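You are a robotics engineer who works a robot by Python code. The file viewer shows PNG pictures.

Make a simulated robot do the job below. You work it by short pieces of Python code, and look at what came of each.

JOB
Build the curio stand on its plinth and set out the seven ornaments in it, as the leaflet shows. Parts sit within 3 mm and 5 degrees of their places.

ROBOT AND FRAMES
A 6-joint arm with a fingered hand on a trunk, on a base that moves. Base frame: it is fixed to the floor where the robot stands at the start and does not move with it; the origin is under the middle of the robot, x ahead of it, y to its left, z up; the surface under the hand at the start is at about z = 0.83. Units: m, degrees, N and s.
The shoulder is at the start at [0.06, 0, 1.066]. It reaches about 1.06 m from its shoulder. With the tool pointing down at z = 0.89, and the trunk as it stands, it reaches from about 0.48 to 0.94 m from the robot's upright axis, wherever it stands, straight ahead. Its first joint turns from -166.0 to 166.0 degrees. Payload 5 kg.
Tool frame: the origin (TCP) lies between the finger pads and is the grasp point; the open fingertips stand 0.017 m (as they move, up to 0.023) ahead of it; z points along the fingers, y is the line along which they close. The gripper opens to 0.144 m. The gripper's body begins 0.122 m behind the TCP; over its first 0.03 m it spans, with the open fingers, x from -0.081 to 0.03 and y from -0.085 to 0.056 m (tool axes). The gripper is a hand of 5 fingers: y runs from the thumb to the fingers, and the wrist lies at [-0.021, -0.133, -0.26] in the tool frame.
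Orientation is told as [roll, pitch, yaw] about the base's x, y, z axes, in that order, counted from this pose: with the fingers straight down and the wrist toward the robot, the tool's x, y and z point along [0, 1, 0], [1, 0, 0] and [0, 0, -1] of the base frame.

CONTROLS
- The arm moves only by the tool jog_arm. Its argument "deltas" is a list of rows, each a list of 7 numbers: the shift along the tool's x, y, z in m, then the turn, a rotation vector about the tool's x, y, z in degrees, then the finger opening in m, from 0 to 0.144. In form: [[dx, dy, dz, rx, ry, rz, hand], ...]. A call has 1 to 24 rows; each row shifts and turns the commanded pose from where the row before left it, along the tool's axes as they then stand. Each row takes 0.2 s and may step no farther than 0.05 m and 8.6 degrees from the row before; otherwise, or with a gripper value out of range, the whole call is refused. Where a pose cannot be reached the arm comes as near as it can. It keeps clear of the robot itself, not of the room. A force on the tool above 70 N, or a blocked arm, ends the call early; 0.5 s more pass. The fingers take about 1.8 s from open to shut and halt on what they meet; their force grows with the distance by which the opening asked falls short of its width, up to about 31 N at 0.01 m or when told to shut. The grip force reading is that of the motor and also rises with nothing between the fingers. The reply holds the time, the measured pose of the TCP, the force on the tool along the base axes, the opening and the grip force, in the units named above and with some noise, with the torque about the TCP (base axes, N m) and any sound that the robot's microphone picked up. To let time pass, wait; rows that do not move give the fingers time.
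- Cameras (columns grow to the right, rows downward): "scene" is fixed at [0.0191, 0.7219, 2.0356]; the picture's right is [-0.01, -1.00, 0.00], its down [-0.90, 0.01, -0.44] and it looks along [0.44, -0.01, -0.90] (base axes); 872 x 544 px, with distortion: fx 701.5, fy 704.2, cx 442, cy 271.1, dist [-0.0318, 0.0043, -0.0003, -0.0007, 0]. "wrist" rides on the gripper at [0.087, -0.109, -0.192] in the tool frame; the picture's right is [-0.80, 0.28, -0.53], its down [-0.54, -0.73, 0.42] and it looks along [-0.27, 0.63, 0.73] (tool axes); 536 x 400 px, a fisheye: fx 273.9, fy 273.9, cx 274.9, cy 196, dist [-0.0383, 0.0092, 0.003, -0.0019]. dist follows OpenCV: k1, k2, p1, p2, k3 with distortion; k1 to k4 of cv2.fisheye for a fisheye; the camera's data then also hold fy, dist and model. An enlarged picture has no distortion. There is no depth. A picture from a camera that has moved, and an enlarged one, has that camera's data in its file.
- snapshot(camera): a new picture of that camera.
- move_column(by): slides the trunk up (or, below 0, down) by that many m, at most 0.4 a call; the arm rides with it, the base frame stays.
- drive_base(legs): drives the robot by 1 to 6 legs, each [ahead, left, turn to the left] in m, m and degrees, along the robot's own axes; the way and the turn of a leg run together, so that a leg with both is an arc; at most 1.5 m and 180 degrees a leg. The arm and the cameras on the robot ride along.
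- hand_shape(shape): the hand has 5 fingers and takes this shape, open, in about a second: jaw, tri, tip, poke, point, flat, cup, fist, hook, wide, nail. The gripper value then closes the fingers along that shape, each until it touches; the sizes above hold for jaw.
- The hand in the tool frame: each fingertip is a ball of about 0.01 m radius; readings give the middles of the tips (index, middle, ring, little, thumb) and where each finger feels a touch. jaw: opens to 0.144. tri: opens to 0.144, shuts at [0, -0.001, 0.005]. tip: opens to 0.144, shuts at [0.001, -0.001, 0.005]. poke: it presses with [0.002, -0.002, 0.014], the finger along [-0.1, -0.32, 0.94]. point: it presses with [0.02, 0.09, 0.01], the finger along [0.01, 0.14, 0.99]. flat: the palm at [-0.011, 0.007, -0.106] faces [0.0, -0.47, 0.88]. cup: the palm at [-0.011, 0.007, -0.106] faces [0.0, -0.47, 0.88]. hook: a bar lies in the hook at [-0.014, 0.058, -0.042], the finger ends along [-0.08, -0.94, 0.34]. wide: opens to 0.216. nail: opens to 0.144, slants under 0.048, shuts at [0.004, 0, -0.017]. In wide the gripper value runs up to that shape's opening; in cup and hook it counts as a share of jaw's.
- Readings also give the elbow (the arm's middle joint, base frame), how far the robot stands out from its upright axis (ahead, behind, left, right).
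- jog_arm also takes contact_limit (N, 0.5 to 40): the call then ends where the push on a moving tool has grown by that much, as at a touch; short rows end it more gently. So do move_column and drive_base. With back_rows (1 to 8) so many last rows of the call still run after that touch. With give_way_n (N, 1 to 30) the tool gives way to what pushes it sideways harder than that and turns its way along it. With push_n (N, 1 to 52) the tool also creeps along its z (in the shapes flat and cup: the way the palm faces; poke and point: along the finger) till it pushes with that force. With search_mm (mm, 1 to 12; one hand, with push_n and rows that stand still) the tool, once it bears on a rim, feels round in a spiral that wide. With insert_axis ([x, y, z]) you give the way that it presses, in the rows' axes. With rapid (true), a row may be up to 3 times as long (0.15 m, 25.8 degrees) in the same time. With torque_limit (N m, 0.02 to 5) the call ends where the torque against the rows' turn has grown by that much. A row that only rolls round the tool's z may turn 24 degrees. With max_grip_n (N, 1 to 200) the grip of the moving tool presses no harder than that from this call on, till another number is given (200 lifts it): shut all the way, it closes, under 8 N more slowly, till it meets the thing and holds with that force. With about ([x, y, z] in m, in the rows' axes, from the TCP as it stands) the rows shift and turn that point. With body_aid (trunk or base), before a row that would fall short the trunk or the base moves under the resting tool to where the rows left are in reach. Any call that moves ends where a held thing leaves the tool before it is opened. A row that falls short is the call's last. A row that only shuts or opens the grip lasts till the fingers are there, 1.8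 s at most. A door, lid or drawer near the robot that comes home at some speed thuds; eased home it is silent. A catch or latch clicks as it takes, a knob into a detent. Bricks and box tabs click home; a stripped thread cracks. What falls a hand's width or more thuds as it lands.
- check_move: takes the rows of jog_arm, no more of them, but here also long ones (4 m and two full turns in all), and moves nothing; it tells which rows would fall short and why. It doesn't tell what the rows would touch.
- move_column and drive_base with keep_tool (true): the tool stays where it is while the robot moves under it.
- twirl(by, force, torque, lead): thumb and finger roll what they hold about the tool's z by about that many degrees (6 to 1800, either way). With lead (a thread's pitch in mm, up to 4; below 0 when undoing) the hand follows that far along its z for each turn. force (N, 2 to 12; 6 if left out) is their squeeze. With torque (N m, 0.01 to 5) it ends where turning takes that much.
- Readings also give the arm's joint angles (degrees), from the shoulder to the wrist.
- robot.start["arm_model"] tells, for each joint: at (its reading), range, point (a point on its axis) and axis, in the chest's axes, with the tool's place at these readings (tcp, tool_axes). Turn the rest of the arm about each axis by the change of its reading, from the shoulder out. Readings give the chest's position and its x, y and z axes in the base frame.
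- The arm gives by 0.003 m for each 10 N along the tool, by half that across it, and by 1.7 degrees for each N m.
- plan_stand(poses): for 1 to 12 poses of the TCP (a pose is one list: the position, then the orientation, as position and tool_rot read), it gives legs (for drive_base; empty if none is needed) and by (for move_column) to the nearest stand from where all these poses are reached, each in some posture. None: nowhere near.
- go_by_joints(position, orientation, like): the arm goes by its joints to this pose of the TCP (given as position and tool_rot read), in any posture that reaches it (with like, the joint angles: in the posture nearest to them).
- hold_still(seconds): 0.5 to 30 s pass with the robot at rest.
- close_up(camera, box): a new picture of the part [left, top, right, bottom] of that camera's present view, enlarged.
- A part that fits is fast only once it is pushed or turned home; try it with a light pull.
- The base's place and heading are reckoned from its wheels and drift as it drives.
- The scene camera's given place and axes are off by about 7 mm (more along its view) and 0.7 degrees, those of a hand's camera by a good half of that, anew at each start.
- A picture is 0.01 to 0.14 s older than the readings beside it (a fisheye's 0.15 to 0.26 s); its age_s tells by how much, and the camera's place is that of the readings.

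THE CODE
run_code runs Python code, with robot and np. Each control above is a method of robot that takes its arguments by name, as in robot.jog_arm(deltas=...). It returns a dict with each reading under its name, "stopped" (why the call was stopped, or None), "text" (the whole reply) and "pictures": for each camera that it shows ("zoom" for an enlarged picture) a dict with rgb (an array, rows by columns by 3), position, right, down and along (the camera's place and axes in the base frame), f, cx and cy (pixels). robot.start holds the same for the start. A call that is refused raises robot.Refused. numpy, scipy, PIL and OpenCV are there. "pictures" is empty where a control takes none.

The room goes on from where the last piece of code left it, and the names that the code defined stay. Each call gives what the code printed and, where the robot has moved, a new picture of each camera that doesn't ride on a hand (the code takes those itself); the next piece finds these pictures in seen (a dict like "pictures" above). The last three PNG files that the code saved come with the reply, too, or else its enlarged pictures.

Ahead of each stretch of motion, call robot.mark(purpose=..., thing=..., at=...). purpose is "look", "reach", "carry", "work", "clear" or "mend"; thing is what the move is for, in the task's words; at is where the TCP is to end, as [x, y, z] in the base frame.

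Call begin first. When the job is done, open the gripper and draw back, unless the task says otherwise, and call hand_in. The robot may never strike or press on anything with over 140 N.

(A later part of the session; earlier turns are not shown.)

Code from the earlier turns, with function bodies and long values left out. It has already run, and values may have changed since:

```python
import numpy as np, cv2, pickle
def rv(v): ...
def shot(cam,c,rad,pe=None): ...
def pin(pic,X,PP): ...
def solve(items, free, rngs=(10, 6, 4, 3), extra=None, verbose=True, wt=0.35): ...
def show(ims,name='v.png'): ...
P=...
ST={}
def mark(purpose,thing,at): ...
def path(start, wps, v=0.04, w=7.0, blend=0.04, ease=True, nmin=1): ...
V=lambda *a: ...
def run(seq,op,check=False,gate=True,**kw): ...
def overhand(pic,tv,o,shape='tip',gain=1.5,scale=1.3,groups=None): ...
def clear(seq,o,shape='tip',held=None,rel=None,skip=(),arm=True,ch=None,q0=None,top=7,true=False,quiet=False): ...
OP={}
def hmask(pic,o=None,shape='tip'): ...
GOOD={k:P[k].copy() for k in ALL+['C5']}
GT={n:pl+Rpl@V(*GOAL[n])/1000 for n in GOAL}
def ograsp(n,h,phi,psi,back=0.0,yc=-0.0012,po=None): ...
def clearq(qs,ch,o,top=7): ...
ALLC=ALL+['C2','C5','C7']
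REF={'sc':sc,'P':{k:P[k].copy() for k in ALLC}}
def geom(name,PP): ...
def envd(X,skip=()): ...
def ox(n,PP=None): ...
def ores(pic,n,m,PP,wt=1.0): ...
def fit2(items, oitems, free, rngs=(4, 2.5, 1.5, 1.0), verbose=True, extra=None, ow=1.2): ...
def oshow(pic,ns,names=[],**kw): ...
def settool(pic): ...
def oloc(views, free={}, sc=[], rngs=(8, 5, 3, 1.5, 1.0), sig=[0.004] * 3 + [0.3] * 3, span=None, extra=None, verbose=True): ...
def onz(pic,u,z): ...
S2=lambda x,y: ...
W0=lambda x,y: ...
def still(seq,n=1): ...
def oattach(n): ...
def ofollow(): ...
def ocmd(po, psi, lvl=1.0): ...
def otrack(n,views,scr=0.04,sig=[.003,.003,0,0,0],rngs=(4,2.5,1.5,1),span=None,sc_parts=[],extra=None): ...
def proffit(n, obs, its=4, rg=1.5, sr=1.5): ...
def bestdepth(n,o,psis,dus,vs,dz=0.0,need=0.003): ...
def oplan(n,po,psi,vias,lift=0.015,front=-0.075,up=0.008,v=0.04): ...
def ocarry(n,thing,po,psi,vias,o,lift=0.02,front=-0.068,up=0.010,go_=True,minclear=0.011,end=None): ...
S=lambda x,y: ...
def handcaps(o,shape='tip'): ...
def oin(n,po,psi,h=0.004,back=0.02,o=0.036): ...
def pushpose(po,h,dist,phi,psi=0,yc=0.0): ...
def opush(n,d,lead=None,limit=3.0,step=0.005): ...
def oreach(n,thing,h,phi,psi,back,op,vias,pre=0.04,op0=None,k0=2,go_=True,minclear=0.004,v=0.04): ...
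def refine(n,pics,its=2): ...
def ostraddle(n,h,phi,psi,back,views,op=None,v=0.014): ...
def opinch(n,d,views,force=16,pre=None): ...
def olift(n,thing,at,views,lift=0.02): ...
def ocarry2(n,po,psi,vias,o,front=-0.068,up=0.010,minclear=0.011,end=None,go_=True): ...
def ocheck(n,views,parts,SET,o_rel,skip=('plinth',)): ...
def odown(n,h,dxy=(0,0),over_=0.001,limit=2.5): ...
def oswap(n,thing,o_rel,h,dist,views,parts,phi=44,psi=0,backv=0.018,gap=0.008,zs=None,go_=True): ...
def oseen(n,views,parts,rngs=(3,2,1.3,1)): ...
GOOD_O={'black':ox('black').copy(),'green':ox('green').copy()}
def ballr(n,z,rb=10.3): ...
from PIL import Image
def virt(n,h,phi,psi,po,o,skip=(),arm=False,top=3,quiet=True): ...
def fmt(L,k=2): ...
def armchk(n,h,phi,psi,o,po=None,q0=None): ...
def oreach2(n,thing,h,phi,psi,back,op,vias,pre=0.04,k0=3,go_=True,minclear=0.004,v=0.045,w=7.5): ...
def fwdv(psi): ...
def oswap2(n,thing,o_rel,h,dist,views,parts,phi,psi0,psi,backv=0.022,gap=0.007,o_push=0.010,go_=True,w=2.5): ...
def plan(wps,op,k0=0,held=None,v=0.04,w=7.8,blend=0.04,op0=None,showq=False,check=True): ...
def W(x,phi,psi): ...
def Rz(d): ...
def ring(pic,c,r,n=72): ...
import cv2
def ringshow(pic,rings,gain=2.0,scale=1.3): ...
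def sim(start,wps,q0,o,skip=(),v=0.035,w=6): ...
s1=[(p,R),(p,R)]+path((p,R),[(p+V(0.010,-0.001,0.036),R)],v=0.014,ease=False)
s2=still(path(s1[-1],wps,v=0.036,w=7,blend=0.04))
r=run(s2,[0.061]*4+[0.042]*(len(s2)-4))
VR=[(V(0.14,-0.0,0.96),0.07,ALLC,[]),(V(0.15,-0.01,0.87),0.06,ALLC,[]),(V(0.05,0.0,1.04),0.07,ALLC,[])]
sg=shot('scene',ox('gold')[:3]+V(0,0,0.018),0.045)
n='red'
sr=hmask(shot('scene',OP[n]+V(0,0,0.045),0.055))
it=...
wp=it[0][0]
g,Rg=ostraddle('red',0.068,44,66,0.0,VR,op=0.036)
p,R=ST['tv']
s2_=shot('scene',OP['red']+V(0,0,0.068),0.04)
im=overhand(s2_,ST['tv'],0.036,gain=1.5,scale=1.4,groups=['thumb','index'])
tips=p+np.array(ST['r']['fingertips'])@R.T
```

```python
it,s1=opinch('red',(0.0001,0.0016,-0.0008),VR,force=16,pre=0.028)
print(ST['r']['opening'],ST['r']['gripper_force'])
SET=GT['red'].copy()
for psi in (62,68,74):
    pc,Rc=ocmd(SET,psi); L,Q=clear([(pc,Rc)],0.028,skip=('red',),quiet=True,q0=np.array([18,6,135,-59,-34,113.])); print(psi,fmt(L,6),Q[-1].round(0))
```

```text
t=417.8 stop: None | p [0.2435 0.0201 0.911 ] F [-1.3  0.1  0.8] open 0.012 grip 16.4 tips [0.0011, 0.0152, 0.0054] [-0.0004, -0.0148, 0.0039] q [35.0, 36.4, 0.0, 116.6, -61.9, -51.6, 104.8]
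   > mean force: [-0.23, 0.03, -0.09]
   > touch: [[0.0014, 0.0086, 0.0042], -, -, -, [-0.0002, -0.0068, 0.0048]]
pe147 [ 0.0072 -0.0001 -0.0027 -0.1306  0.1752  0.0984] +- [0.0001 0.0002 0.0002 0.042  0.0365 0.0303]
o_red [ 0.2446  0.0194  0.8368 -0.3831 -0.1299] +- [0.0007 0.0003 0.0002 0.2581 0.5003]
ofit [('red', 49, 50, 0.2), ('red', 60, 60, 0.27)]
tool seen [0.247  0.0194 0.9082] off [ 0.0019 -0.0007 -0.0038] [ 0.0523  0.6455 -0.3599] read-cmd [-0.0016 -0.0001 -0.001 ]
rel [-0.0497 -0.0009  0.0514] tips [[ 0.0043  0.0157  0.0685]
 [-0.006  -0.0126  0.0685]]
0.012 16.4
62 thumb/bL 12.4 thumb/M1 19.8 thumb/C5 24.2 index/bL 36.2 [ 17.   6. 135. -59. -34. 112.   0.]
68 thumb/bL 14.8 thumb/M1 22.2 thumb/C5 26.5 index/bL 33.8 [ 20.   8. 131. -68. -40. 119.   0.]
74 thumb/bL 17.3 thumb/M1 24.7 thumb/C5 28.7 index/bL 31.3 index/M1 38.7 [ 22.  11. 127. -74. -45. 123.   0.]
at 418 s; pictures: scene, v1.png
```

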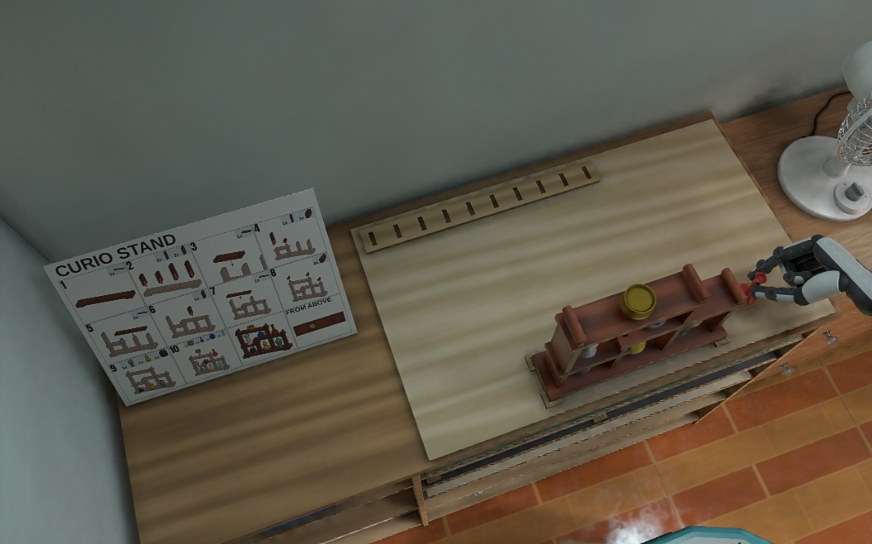

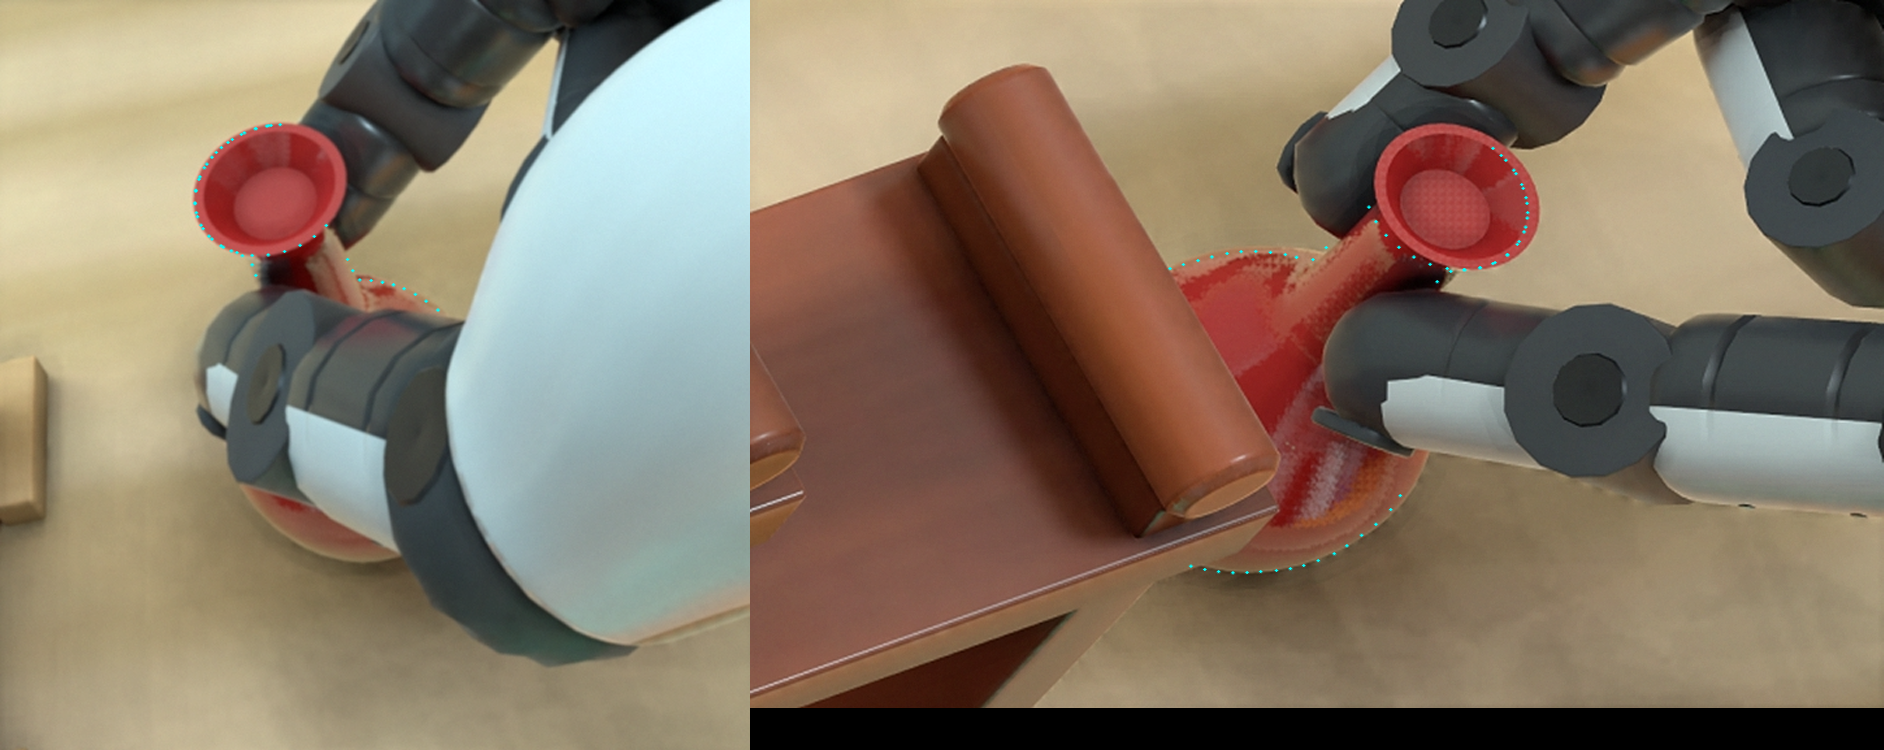

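```python
PSI=68; P['o_red'][3:]=[-0.2,0.1]; oattach('red'); pc,Rc=ocmd(SET,PSI); p,R=ST['pose']
wps=[(p+V(0,0,0.04),R),(V(0.235,0.012,1.085),Rc),(V(0.19,0.005,1.112),Rc),(pc+V(0.014,0,0.048),Rc),(pc+V(0.002,0,0.016),Rc)]
seq,L=plan(wps,0.014,held='red',v=0.028,k0=2,blend=0.03)
```

```text
rows 16 0.028
CLEAR mm: held/mat 8@0 | rows 3
   q min [ 35.  30. 117. -68. -51. 105.   0.] max [ 35.2  35.8 117.7 -62.8 -50.4 111.7   0. ] end [ 35.  30. 118. -68. -50. 112.   0.]
CLEAR mm: held/bM 16@12, thumb/bL 19@12, held/C7 23@12, held/M1 23@12, held/bL 26@11, thumb/C5 27@12, thumb/M1 28@12 | rows 14
   q min [ 20.   4. 118. -85. -51. 112.   0.] max [ 35.2  29.9 130.5 -68.1 -38.8 136.1   0. ] end [ 20.   6. 131. -72. -39. 123.   0.]
max dq [1.7 1.7 1.2 2.1 1.5 2.4] 27
16 every row is in reach
fingertips at the last pose, as now bent (base frame): [[0.489, 0.288, 1.075], [0.466, 0.221, 1.122], [0.461, 0.197, 1.114], [0.46, 0.181, 1.108], [0.459, 0.288, 1.074]]
at 418 s; pictures: scene
```

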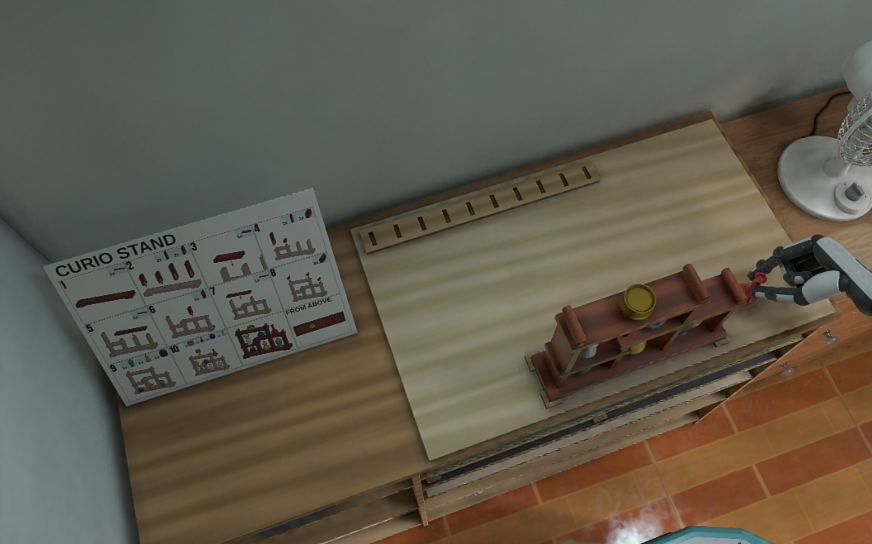

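```python
assert L[0][1][0]>0.012
mark('carry','red vase',pc+ST['off']); r=run(seq,0.0); ofollow()
RP2=['bM','C7','M1','bL','C5']
VS7=[(V(0.04,0.0,1.06),0.055,ALLC,[]),(V(0.03,-0.02,0.95),0.08,ALLC,[]),(V(-0.12,0.0,1.04),0.08,ALLC,[])]
rel=ST['rel']
it,s1=otrack('red',VS7,sig=[.0015,.0015,.001,1.5,1.5],span=(.006,.006,.005),sc_parts=RP2,scr=0.06,rngs=(3,2,1.3,1))
seen_=ox('red').copy(); ST['rel']=rel; ofollow(); print(seen_[:3]-SET,seen_[3:],ox('red')[:3]-SET,ox('red')[3:])
```

```text
t=421.2 stop: None | p [ 0.1012 -0.0004  1.0773] F [-0.5 -0.2  0.2] open 0.0112 grip 16.2 tips [0.0011, 0.0152, 0.0054] [-0.0004, -0.0148, 0.0039] q [20.0, 5.9, 0.0, 130.4, -73.3, -39.3, 125.2]
   > touch: [[0.0008, 0.0087, 0.005], -, -, -, [0.0015, -0.0069, 0.0049]]
coarse pe148 [ 0.002 -0.002  0.005]
pe148 [ 0.0073  0.0009  0.0006 -0.156  -0.1055  0.0965] +- [0.0001 0.0002 0.0002 0.0324 0.0317 0.0279]
o_red [ 0.1037  0.0003  1.0051 -0.3348 -0.404 ] +- [0.0006 0.0003 0.0003 0.2231 0.3919]
ofit [('red', 47, 48, 0.14), ('red', 70, 70, 0.32)]
tool seen [0.1059 0.0001 1.0763] off [ 0.0035 -0.0018  0.0001] [-0.0356  0.5602 -0.1894] read-cmd [-0.0013 -0.0023  0.0011]
[ 0.0036 -0.0011  0.0202] [-0.3348 -0.404 ] [ 0.0037 -0.0011  0.0199] [-0.0871 -0.0852]
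at 421 s; pictures: scene, v1.png
```

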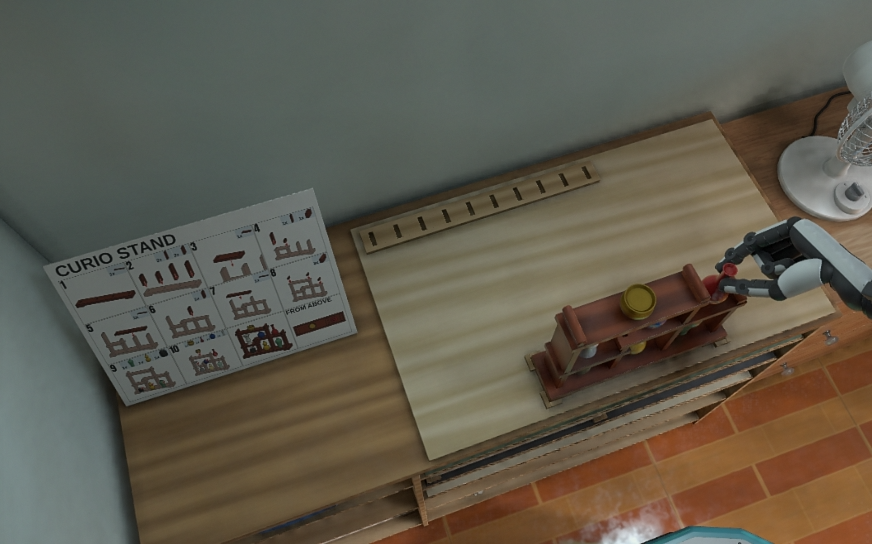

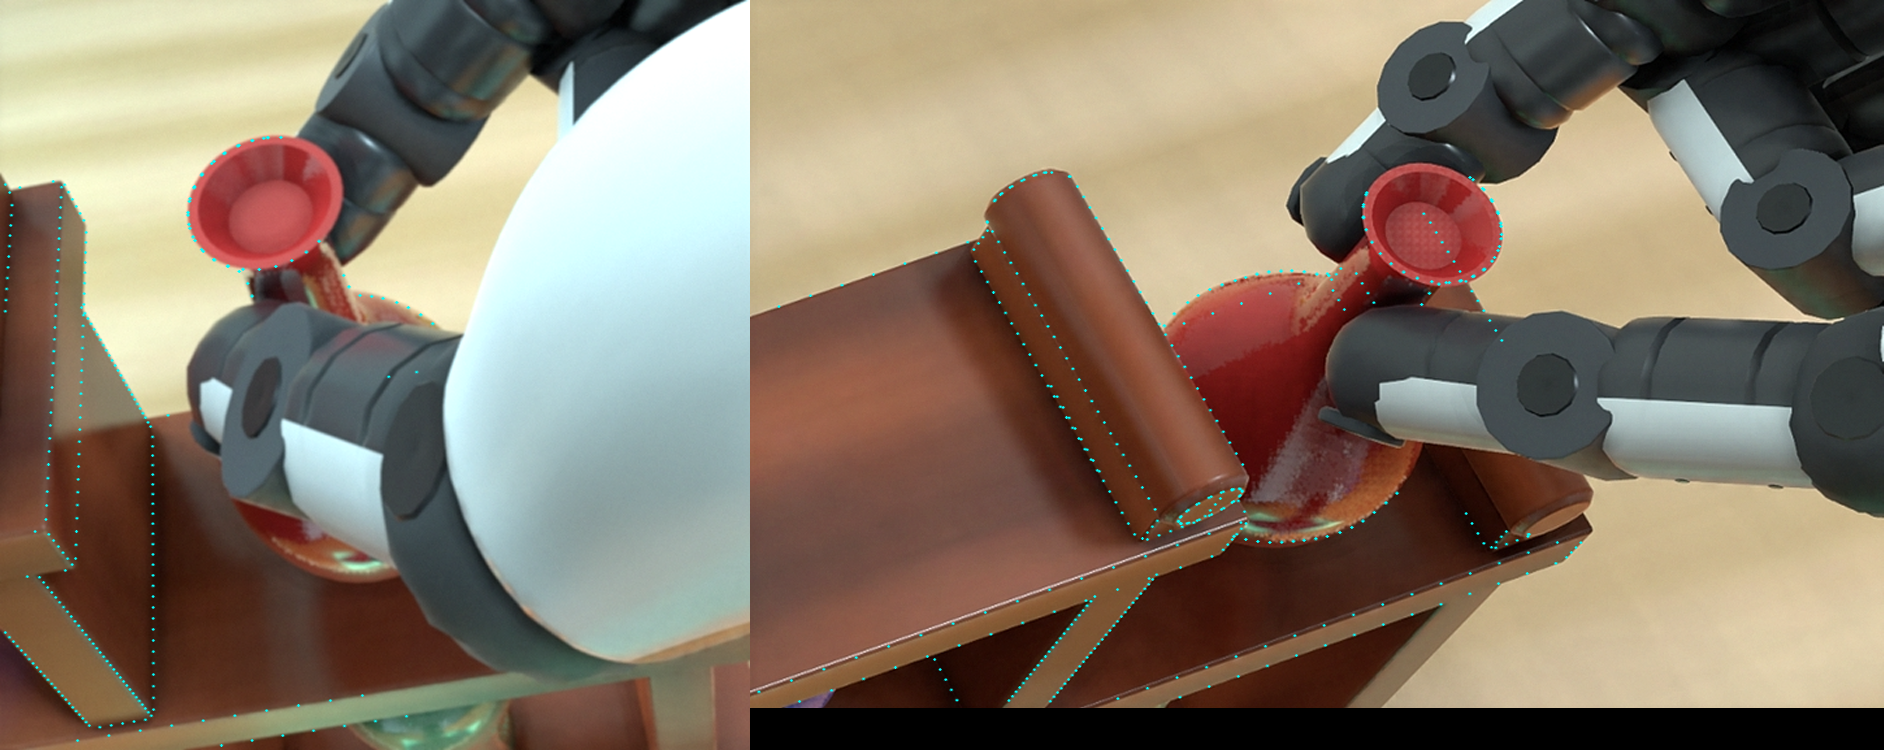

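```python
P['o_red']=np.r_[0.5*seen_[:3]+0.5*ox('red')[:3]+V(0,-0.0003,0),-0.2,-0.2]; oattach('red')
p,R=ST['pose']; d=SET-ox('red')[:3]; print(d)
seq=still([(p+V(d[0]*f,d[1]*f,z),R) for f,z in ((0.4,-0.005),(0.8,-0.010),(1,-0.0145),(1,-0.017),(1,-0.019),(1,-0.0207))])
r=run(seq,0.0,contact_limit=2.5); ofollow(); print(r.get('mean force'),r['contact_force'])
seen_=ocheck('red',VS7,RP2,SET,0.026,skip=())
```

```text
[-0.0036  0.0014 -0.0201]
t=423.3 stop: stopped in row 7: the force on the tool changed by as much as was asked; the commanded pose now lies on the row's line, as far along as the tool got | p [0.0977 0.0028 1.0593] F [0.7 0.2 1.1] open 0.0112 grip 16.0 tips [0.0011, 0.0152, 0.0054] [0.001, -0.0155, 0.0045] q [19.3, 8.2, 0.0, 130.9, -68.5, -39.2, 120.0]
   > touch: [[0.001, 0.0076, 0.0054], -, -, -, [0.0014, -0.0072, 0.005]]
   > stopped in row 7: the force on the tool changed by as much as was asked; the commanded pose now lies on the row's line, as far along as the tool got
None [0.4, -0.6, 1.1]
coarse pe149 [-0.001  0.    -0.001]
pe149 [ 0.0076  0.0002 -0.0004  0.039   0.0785  0.1002] +- [0.0001 0.0002 0.0002 0.0334 0.0318 0.0288]
o_red [ 0.0984  0.0019  0.9869 -0.2511  0.0789] +- [0.0005 0.0003 0.0003 0.2052 0.3416]
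ofit [('red', 48, 50, 0.06), ('red', 60, 60, 0.11)]
tool seen [0.1012 0.0019 1.0574] off [ 0.0023 -0.002  -0.0015] [ 0.0321  0.6244 -0.2017] read-cmd [-0.0012 -0.0011  0.0004]
OFF seen [-0.0017  0.0005  0.002 ] [-0.2511  0.0789] by hand [-0.0012  0.0004  0.0012]
CLEAR mm: thumb/bL 14@0, thumb/M1 21@0, thumb/C5 25@0, index/bL 32@0, index/M1 39@0 | rows 1
at 423 s; pictures: scene, v1.png
```

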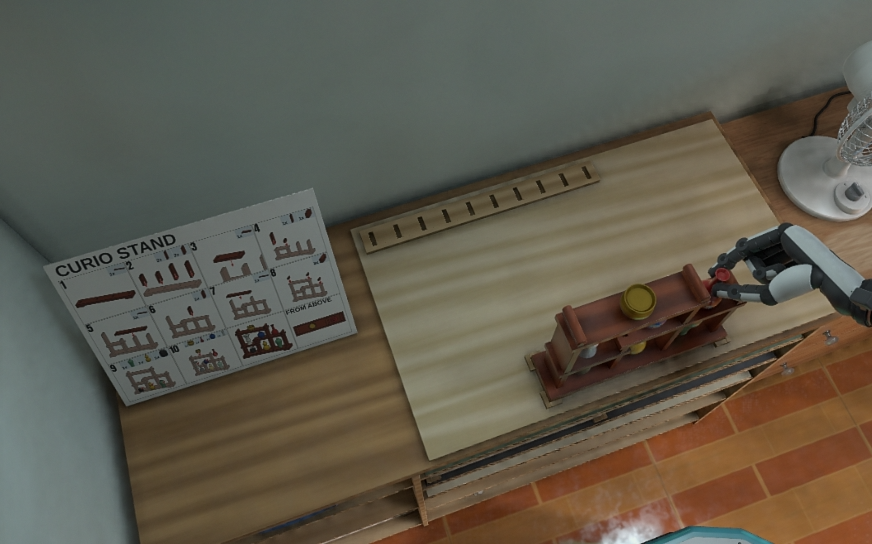

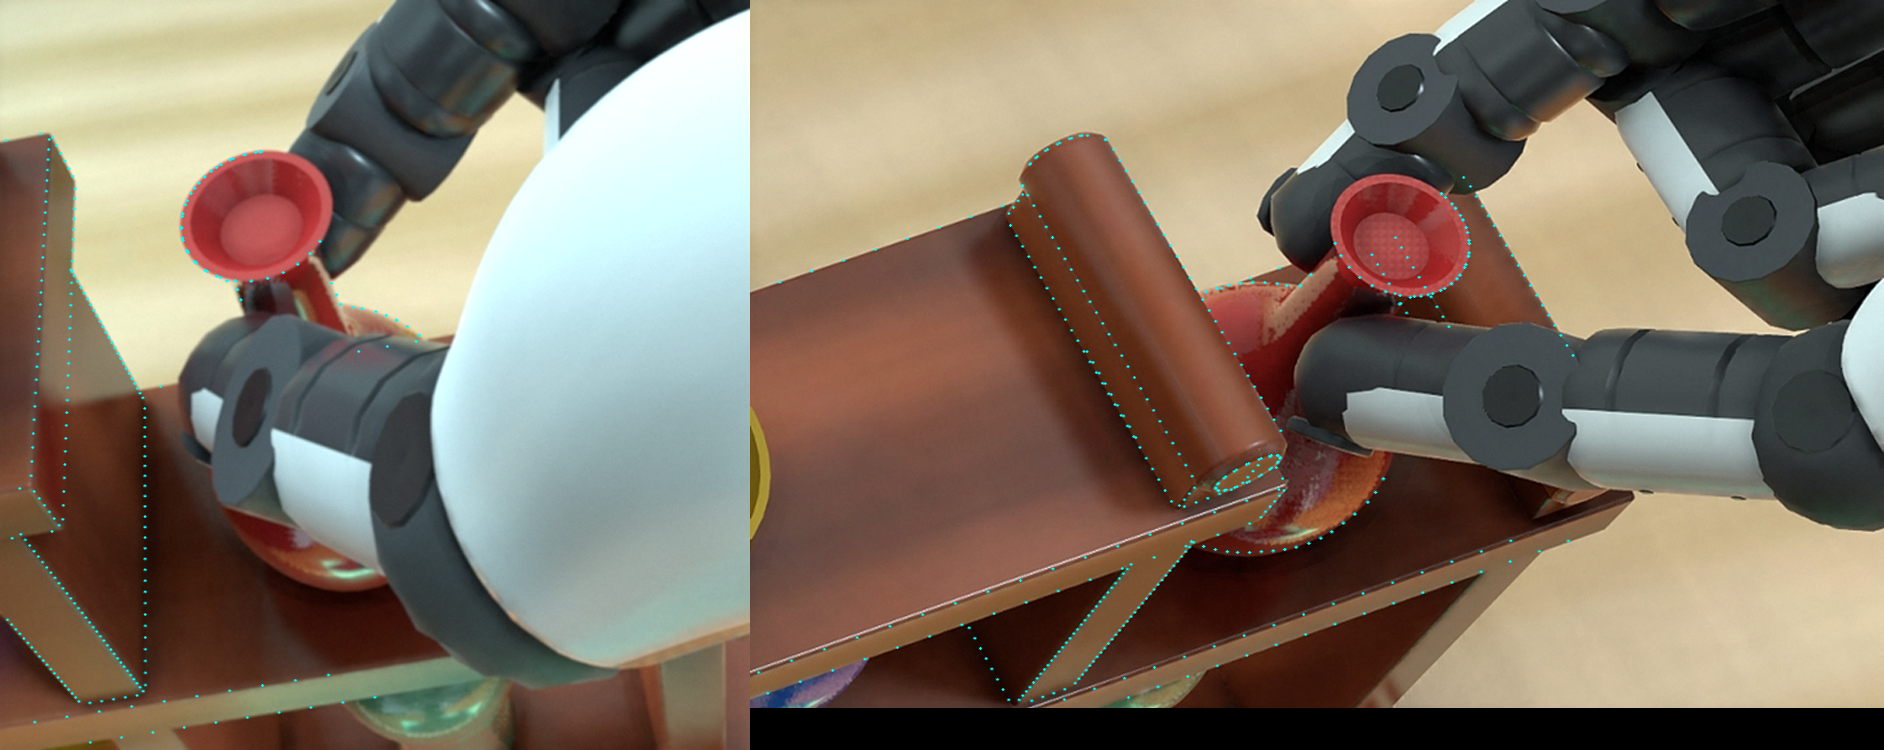

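```python
print(P['bM'],GOOD['bM'],P['C7'],P['M1'],P['T4'])
P['o_red']=np.r_[GT['red']+V(0,0,0.0003),0,0]
s=hmask(shot('scene',GT['red']+V(0,0,0.045),0.04))
a=oshow(s,['red'],RP2,gain=1.9,scale=1.5)
fit2([],[(s,['red'])],{'o_red':(None,[.003,.003,0,0.3,0.3])},rngs=(2,1.3,1.0)); print(ox('red')[:3]-GT['red'])
show([a],'v1.png')
```

```text
[ 0.051   0.0018  0.985  -0.1061  0.0704  0.4309] [ 0.051   0.0018  0.985  -0.0551  0.002   0.2382] [ 0.1516  0.003   0.9853 -0.0428 -0.0277  0.6033] [ 0.0507  0.0013  0.985  -0.1494  0.1054  0.4072] [ 0.1506  0.0017  0.8608 -0.2375  0.1315  0.2353]
o_red [ 0.0993  0.0025  0.9852 -0.1424  0.0682] +- [0.0004 0.0003 0.     0.1957 0.2668]
ofit [('red', 56, 56, 0.09)]
[-0.0008  0.0011  0.0003]
at 423 s; pictures: v1.png
```

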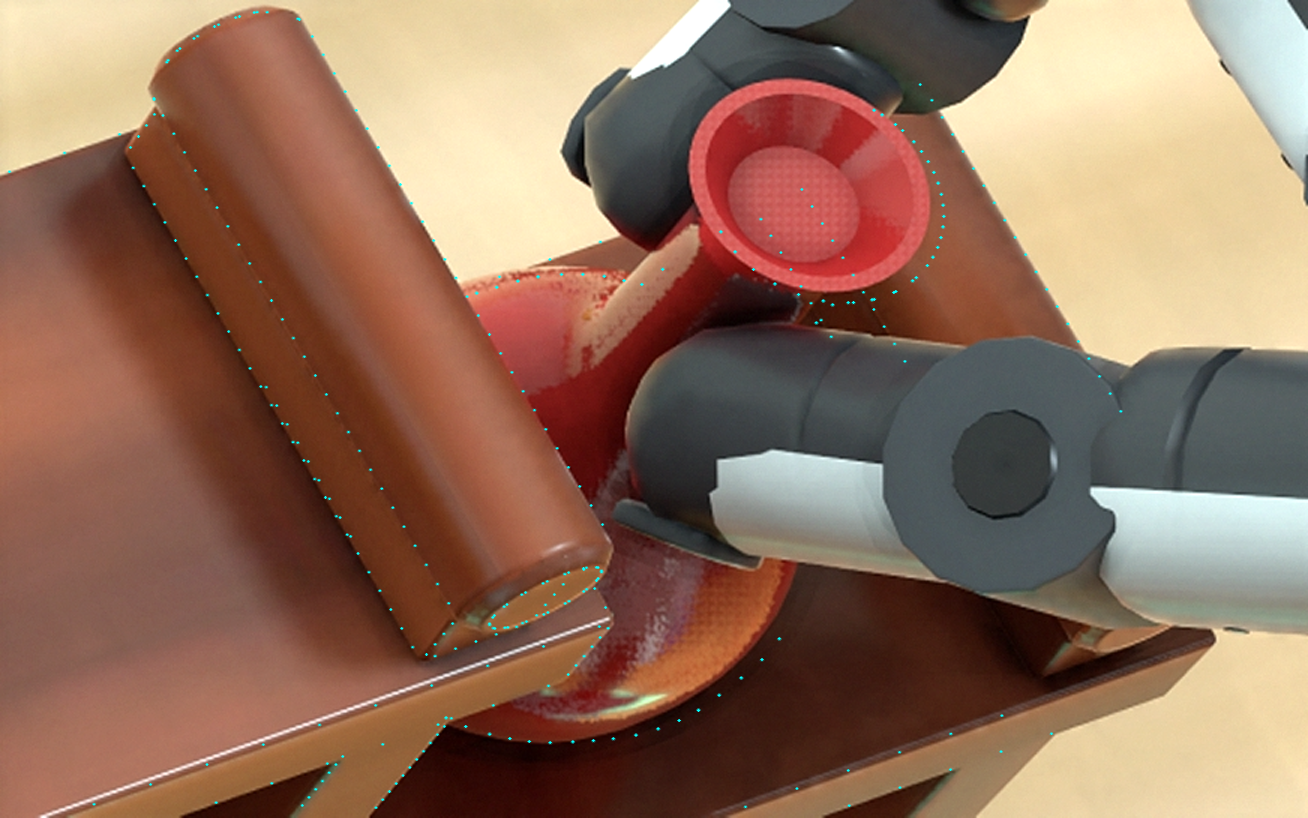

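```python
P['o_red']=V(0.0991,0.0023,0.9852,0,0); OP['red']=ox('red')[:3].copy()
p,R=ST['pose']; f=fwdv(68)
a=[(p,R),(p,R)]+path((p,R),[(p-f*0.036+V(0,0,0.008),R)],v=0.012,ease=False)
end=V(0.25,-0.075,1.15)
b=still(path(a[-1],[(end,R)],v=0.03))
L,Q=clear(a,0.030,q0=np.array([19,8,131,-68,-39,120.])); L2,Q=clear(b,0.07,q0=Q[-1,:6])
seq=a+b; ops=[0.030]*(len(a)+1)+[0.08]*(len(b)-1)
run(seq,ops,check=True)
assert L[0][1][0]>0.002 and L2[0][1][0]>0.01
ST['held']=None; mark('clear','red vase',end+ST['off']); r=run(seq,ops)
```

```text
CLEAR mm: thumb/red 7@0, index/red 9@0, thumb/bL 13@0, middle/red 20@0, thumb/M1 20@0, thumb/C5 24@0, index/bL 33@0 | rows 6
   q min [ 19.   8. 131. -74. -43. 119.   0.] max [ 24.7   8.5 130.9 -68.2 -39.  123.1   0. ] end [ 25.   8. 131. -74. -43. 123.   0.]
CLEAR mm:  | rows 9
   q min [ 26.   1. 125. -92. -62. 124.   0.] max [ 44.3   6.9 130.6 -75.1 -43.6 144.3   0. ] end [ 44.   1. 125. -92. -62. 144.   0.]
15 every row is in reach
fingertips at the last pose, as now bent (base frame): [[0.464, 0.123, 1.145], [0.442, 0.052, 1.197], [0.438, 0.028, 1.187], [0.436, 0.012, 1.181], [0.434, 0.124, 1.146]]
Traceback (most recent call last):
  File "code253", line 9, in <module>
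    assert L[0][1][0]>0.002 and L2[0][1][0]>0.01
                                ~~^^^
IndexError: list index out of range
at 423 s; pictures: scene
```

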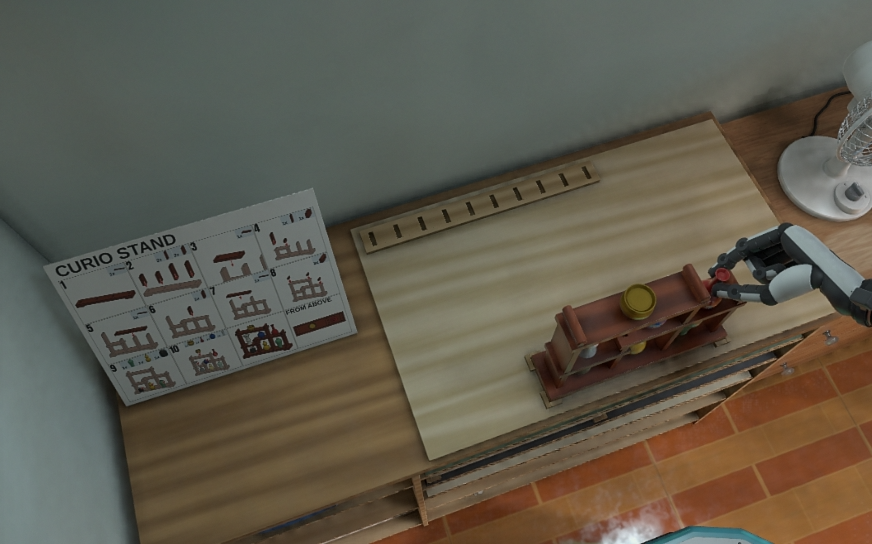

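```python
ST['held']=None; mark('clear','red vase',end+ST['off']); r=run(seq,ops)
s=shot('scene',V(0,0,0.97),0.135)
Image.fromarray(np.clip(s['rgb'].astype(np.float32)*1.5,0,255).astype(np.uint8)).resize((1526,952),Image.BICUBIC).save('v1.png')
w=robot.snapshot(camera='wrist')['pictures']['wrist']; Image.fromarray(w['rgb']).resize((1072,800),Image.BICUBIC).save('v2.png')
```

```text
t=427.5 stop: None | p [ 0.2505 -0.0759  1.1493] F [ 0.6 -0.8  0.2] open 0.0771 grip 0.2 tips [0.0005, 0.0499, 0.0059] [-0.0002, -0.0512, 0.0043] q [44.3, 0.6, 0.0, 124.4, -92.1, -62.5, 144.9]
at 427 s; pictures: scene, v1.png, v2.png
```

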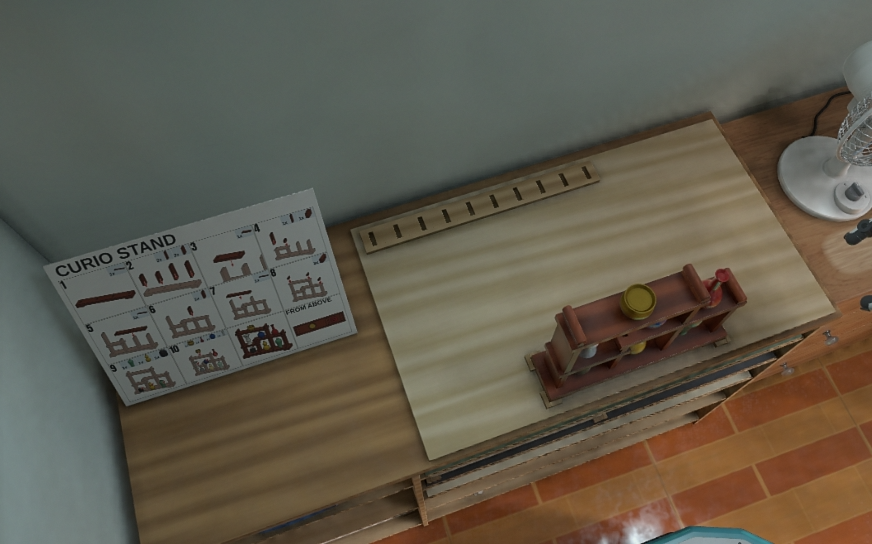

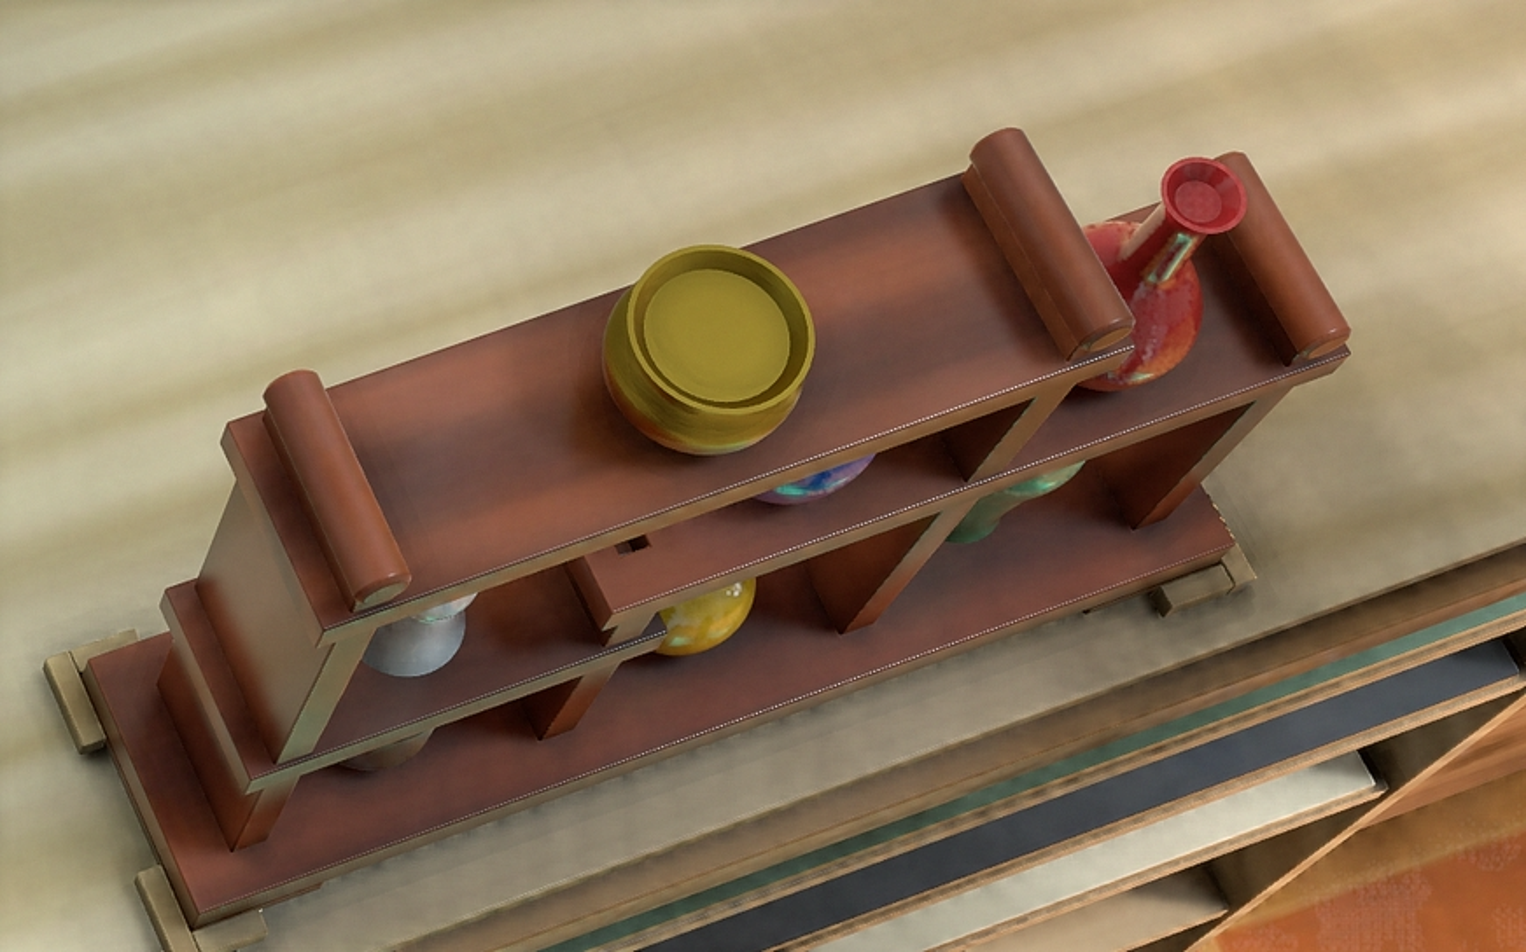

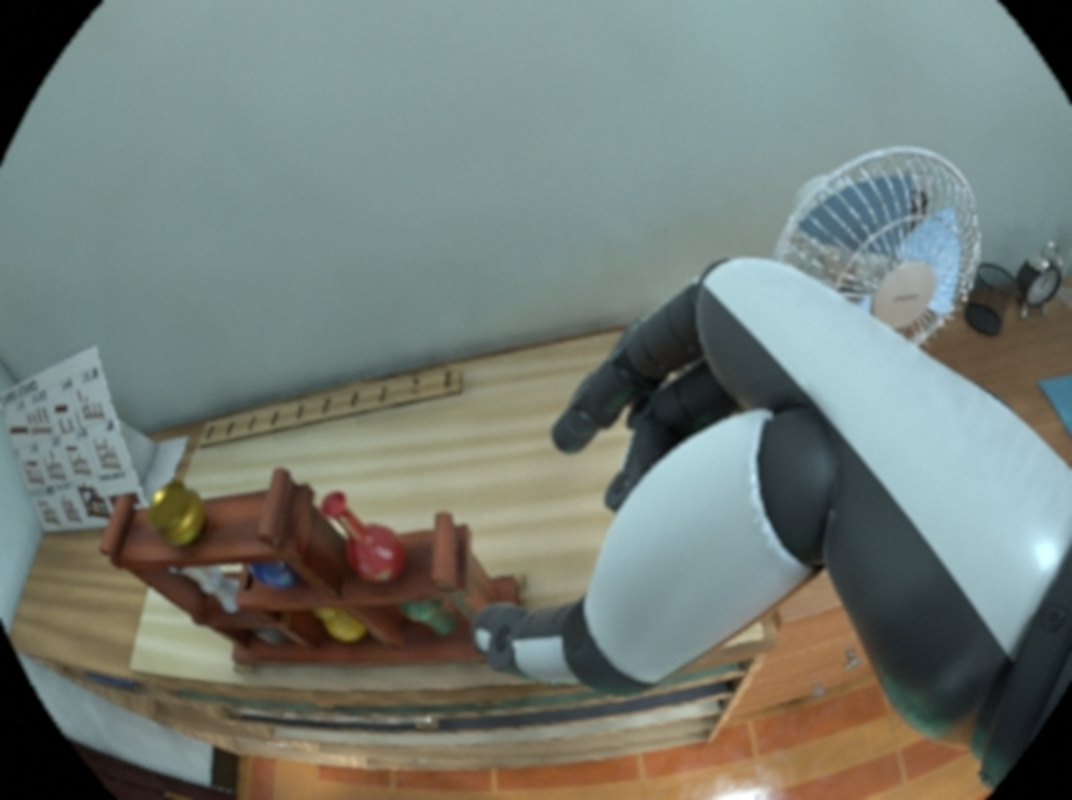

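```python
orn=['black','gourd','green','white','blue','red','gold']
Pbak={k:np.array(v).copy() if isinstance(v,np.ndarray) else v for k,v in P.items()}
wv=[(V(0.10,0,0.99),0.085,ALLC,['red','green']),(V(0.0,-0.01,0.97),0.11,ALLC,['gourd','blue']),(V(-0.09,0,1.0),0.11,ALLC,['gold','white','black'])]
it=oloc([(c,r_,a,[]) for c,r_,a,_ in wv],span=(.008,.008,.006))
sp=[shot('scene',c,0.052) for c in (V(-0.12,0,1.03),V(-0.12,-0.01,0.92),V(-0.04,0,1.05),V(-0.02,-0.02,0.93),V(0.09,0,1.03),V(0.10,-0.02,0.92))]
items=[(s,ALLC) for s in sp]+[(p_,ALLC) for p_,_ in it]
free={k:(None,[.002,.002,.001,1,1,1]) for k in ALLC}
kk=[k for k in P if k.startswith('pe')][-1]; free[kk]=(None,[.002]*3+[.2]*3)
SD=solve(items,free,rngs=(5,3,2.5),verbose=False)
for k in ALLC:
    ref=REF[k] if k in REF else GOOD[k]
    print('%-7s vs place mm'%k,((P[k]-ref)[:3]*1000).round(1),'deg',(P[k]-ref)[3:].round(1),'| vs after build',((P[k]-GOOD[k])[:3]*1000).round(1) if k in GOOD else '')
for n in orn:
    pics=[(s,[n]) for s in sp]+[(p_,[n]) for (p_,_),v in zip(it,wv) if n in v[3]]
    try:
        fit2([],pics,{'o_'+n:(None,[.002,.002,0,0,0])},rngs=(1.5,1.0),verbose=False)
        d=(ox(n)[:3]-GT[n])*1000; print('%-6s off mm'%n,d.round(1),round(float(np.hypot(*d[:2])),1))
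    except Exception as e: print(n,e)
show([oshow(sp[4],['red'],ALLC,gain=1.6,scale=1.05),oshow(sp[0],['white'],ALLC,gain=1.6,scale=1.05)],'v1.png')
show([oshow(it[0][0],orn,ALLC,gain=1.5,scale=1.15),oshow(it[1][0],orn,ALLC,gain=1.5,scale=1.15),oshow(it[2][0],orn,ALLC,gain=1.5,scale=1.15)],'v2.png')
```

```text
coarse pe150 [0.003 0.    0.   ]
pe150 [ 0.0091  0.0001 -0.     -0.0977  0.1502  0.0963] +- [0.0002 0.0003 0.0003 0.0377 0.0278 0.0286]
ofit []
tool seen [ 0.2551 -0.0772  1.1479] off [ 0.0051 -0.0022 -0.0021] [ 0.0528  0.6741 -0.2309] read-cmd [ 0.0005 -0.0009 -0.0007]
plinth  vs place mm [ 0.2  0.  -0. ] deg [-0.2 -0.2 -0.1] | vs after build [ 0.2  0.  -0. ]
bS      vs place mm [ 0.   0.  -0.1] deg [-0.2 -0.1 -0.1] | vs after build [ 0.   0.  -0.1]
bM      vs place mm [ 0.1  0.2 -0.4] deg [-1.1  0.2  0.1] | vs after build [ 0.1  0.2 -0.4]
bL      vs place mm [-0.6  0.2  0.1] deg [-0.7  0.3  0. ] | vs after build [-0.6  0.2  0.1]
M6      vs place mm [-0.  -0.1  0.2] deg [-0.2  0.3  0.2] | vs after build [-0.  -0.1  0.2]
M9      vs place mm [-0.2  0.1 -0. ] deg [ 0.2 -0.4  1.3] | vs after build [-0.2  0.1 -0. ]
T0      vs place mm [ 0.   0.  -0.3] deg [ 0.2 -0.2 -0.1] | vs after build [ 0.   0.  -0.3]
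T4      vs place mm [ 0.4 -0.1 -0. ] deg [ 0.   0.  -0.2] | vs after build [ 0.4 -0.1 -0. ]
S3      vs place mm [0.1 0.2 0.3] deg [-0.3 -0.2 -0.2] | vs after build [0.1 0.2 0.3]
T8      vs place mm [-0.  -0.4  0.3] deg [-0.1  0.   0.2] | vs after build [-0.  -0.4  0.3]
M1      vs place mm [-0.3 -0.4  0.4] deg [ 0.1 -0.2  0.4] | vs after build [-0.3 -0.4  0.4]
C2      vs place mm [-0.2 -0.6  1.1] deg [-0.3  0.7 -0.5] | vs after build [-0.2 -0.6  1.1]
C5      vs place mm [-0.1  0.1  1. ] deg [-0.3  0.9  0.6] | vs after build [-0.1  0.1  1. ]
C7      vs place mm [0.4 0.6 0.5] deg [-0.1 -0.2  0. ] | vs after build [0.4 0.6 0.5]
black  off mm [0.2 0.4 0. ] 0.4
gourd  off mm [-1.3 -0.5  0. ] 1.4
green  off mm [-1.2  0.3  0. ] 1.2
white  off mm [-0.5  0.4 -0. ] 0.6
blue   off mm [-1.1  0.2 -0. ] 1.1
red    off mm [-1.6  0.7  0.3] 1.8
gold   off mm [ 0.7 -0.6  0.7] 0.9
at 427 s; pictures: v1.png, v2.png
```

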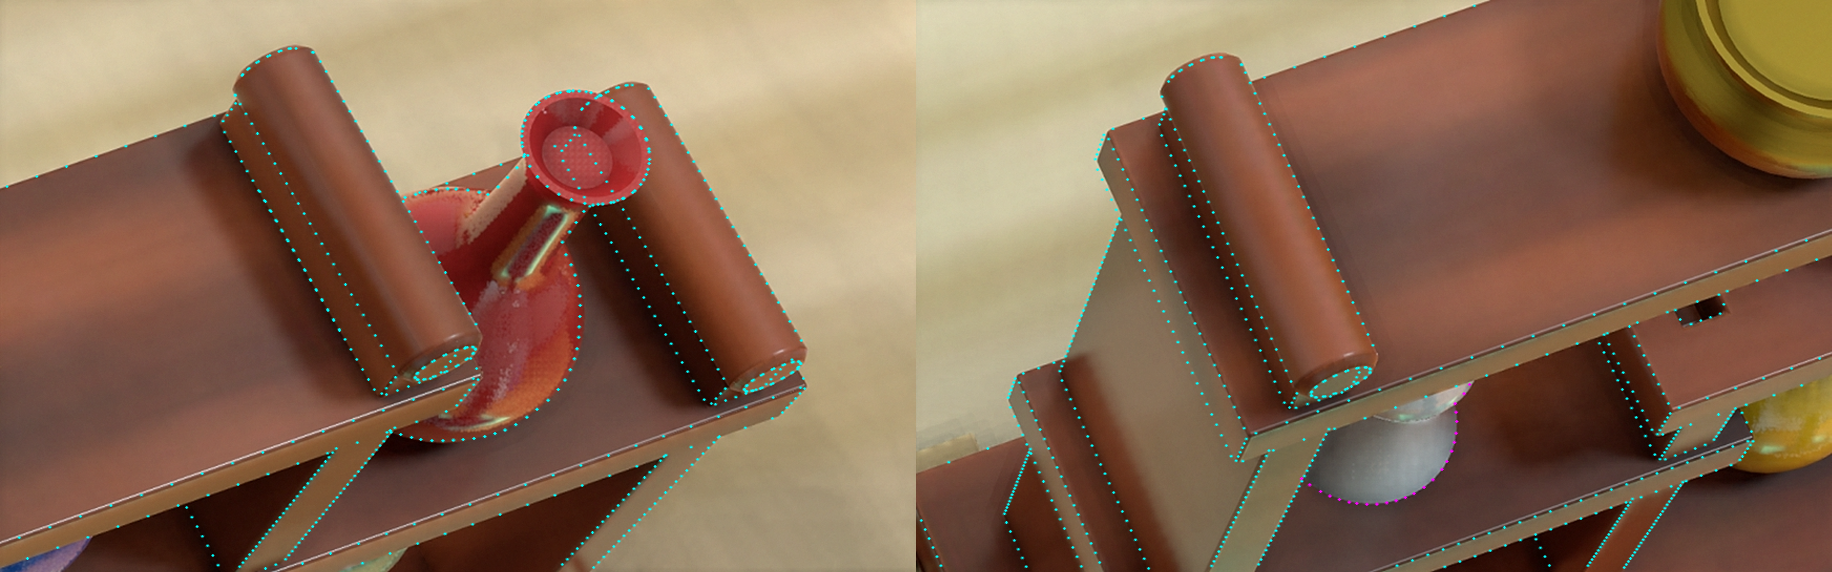

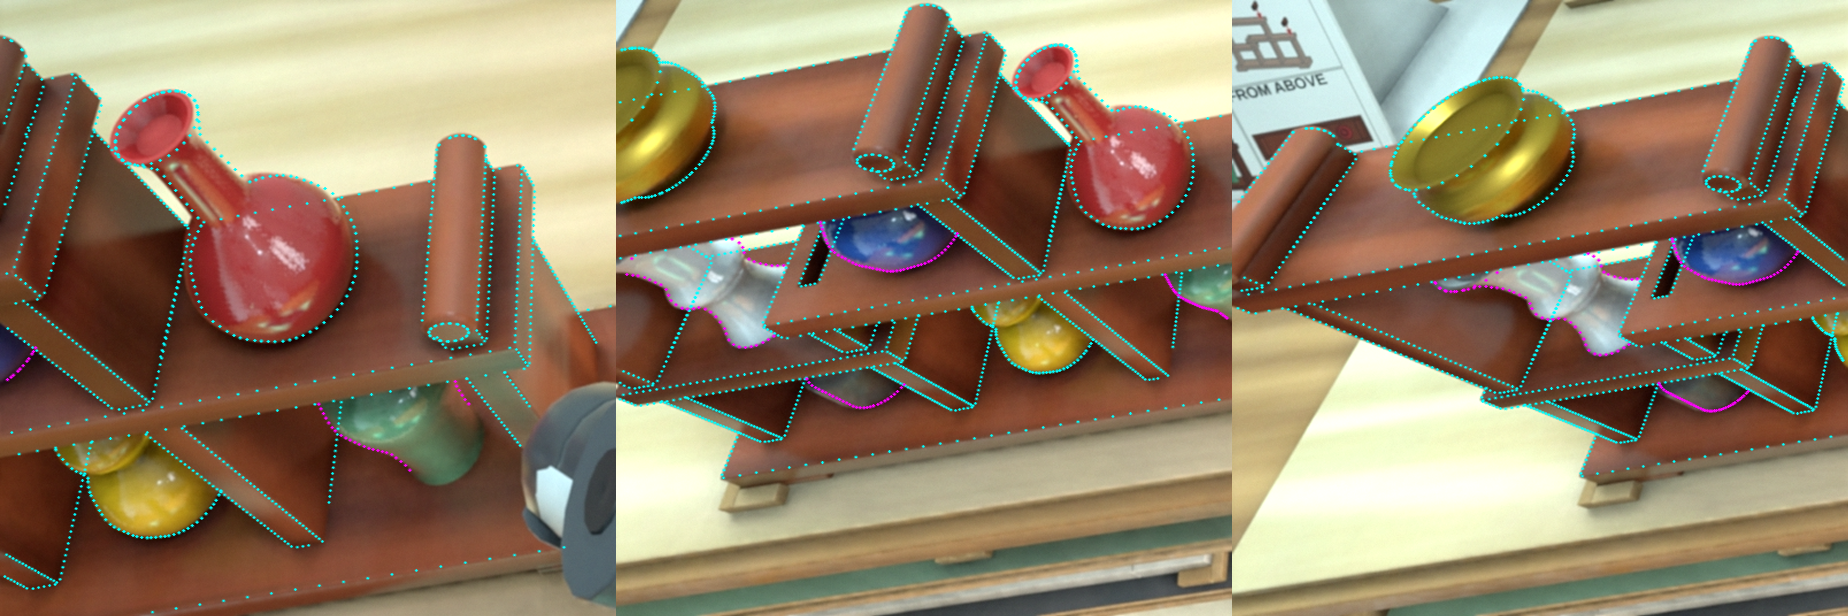

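```python
pl=P['plinth']; Rp=rv([0,0,pl[5]])
print(REF.keys())
for k in ALLC: print('%-7s'%k,(((P[k][:3]-pl[:3])@Rp)*1000).round(1),(P[k][3:]-V(0,0,pl[5])).round(1))
for n in orn: print('%-7s'%n,(((ox(n)[:3]-pl[:3])@Rp)*1000).round(1),(((GT[n]-Pbak['plinth'][:3])@rv([0,0,Pbak['plinth'][5]]))*1000).round(1))
s=shot('scene',P['C7'][:3],0.032)
show([oshow(s,[],['C7','bM','T4'],gain=1.8,scale=1.4)],'v1.png')
```

```text
dict_keys(['sc', 'P'])
plinth  [0. 0. 0.] [-0.2 -0.2  0. ]
bS      [-99.9   0.1  83.9] [-0.1 -0.2  0.1]
bM      [ 51.3   0.9 123.9] [-1.1  0.2  0.2]
bL      [-50.3   0.2 208.3] [-0.7  0.2  0.2]
M6      [-150.6   -0.7    0.2] [-0.1  0.3  0.5]
M9      [-49.9   0.1   0.1] [-0.  -0.4  1.5]
T0      [50.8 -0.1 -0. ] [-0.1  0.   0.2]
T4      [151.1   0.2   0.1] [-0.2  0.1 -0.2]
S3      [-49.5   0.   84.3] [-0.3 -0.3  0.2]
T8      [-150.5   -0.4   84.3] [-0.1 -0.1  0.6]
M1      [ 50.9   0.1 124.6] [-0.2 -0.1  0.1]
C2      [-150.7   -0.8  209.5] [-0.3  0.7 -0.3]
C5      [ 50.7   0.4 209.3] [-0.3  0.8  0.8]
C7      [151.8   1.2 124.6] [-0.2 -0.1  0.1]
black   [-100.4    0.2    0. ] [-100.5   -0.     0. ]
gourd   [-1.5 -0.5  0. ] [0. 0. 0.]
green   [99.1  0.5  0. ] [100.5   0.    0. ]
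white   [-104.6    0.2   83.9] [-104.    -0.    83.9]
blue    [ -1.3   0.2 124.1] [  0.    0.  124.1]
red     [ 98.7   0.8 124.4] [100.5   0.  124.1]
gold    [-49.8  -0.7 208.7] [-50.2  -0.  208. ]
at 427 s; pictures: v1.png
```

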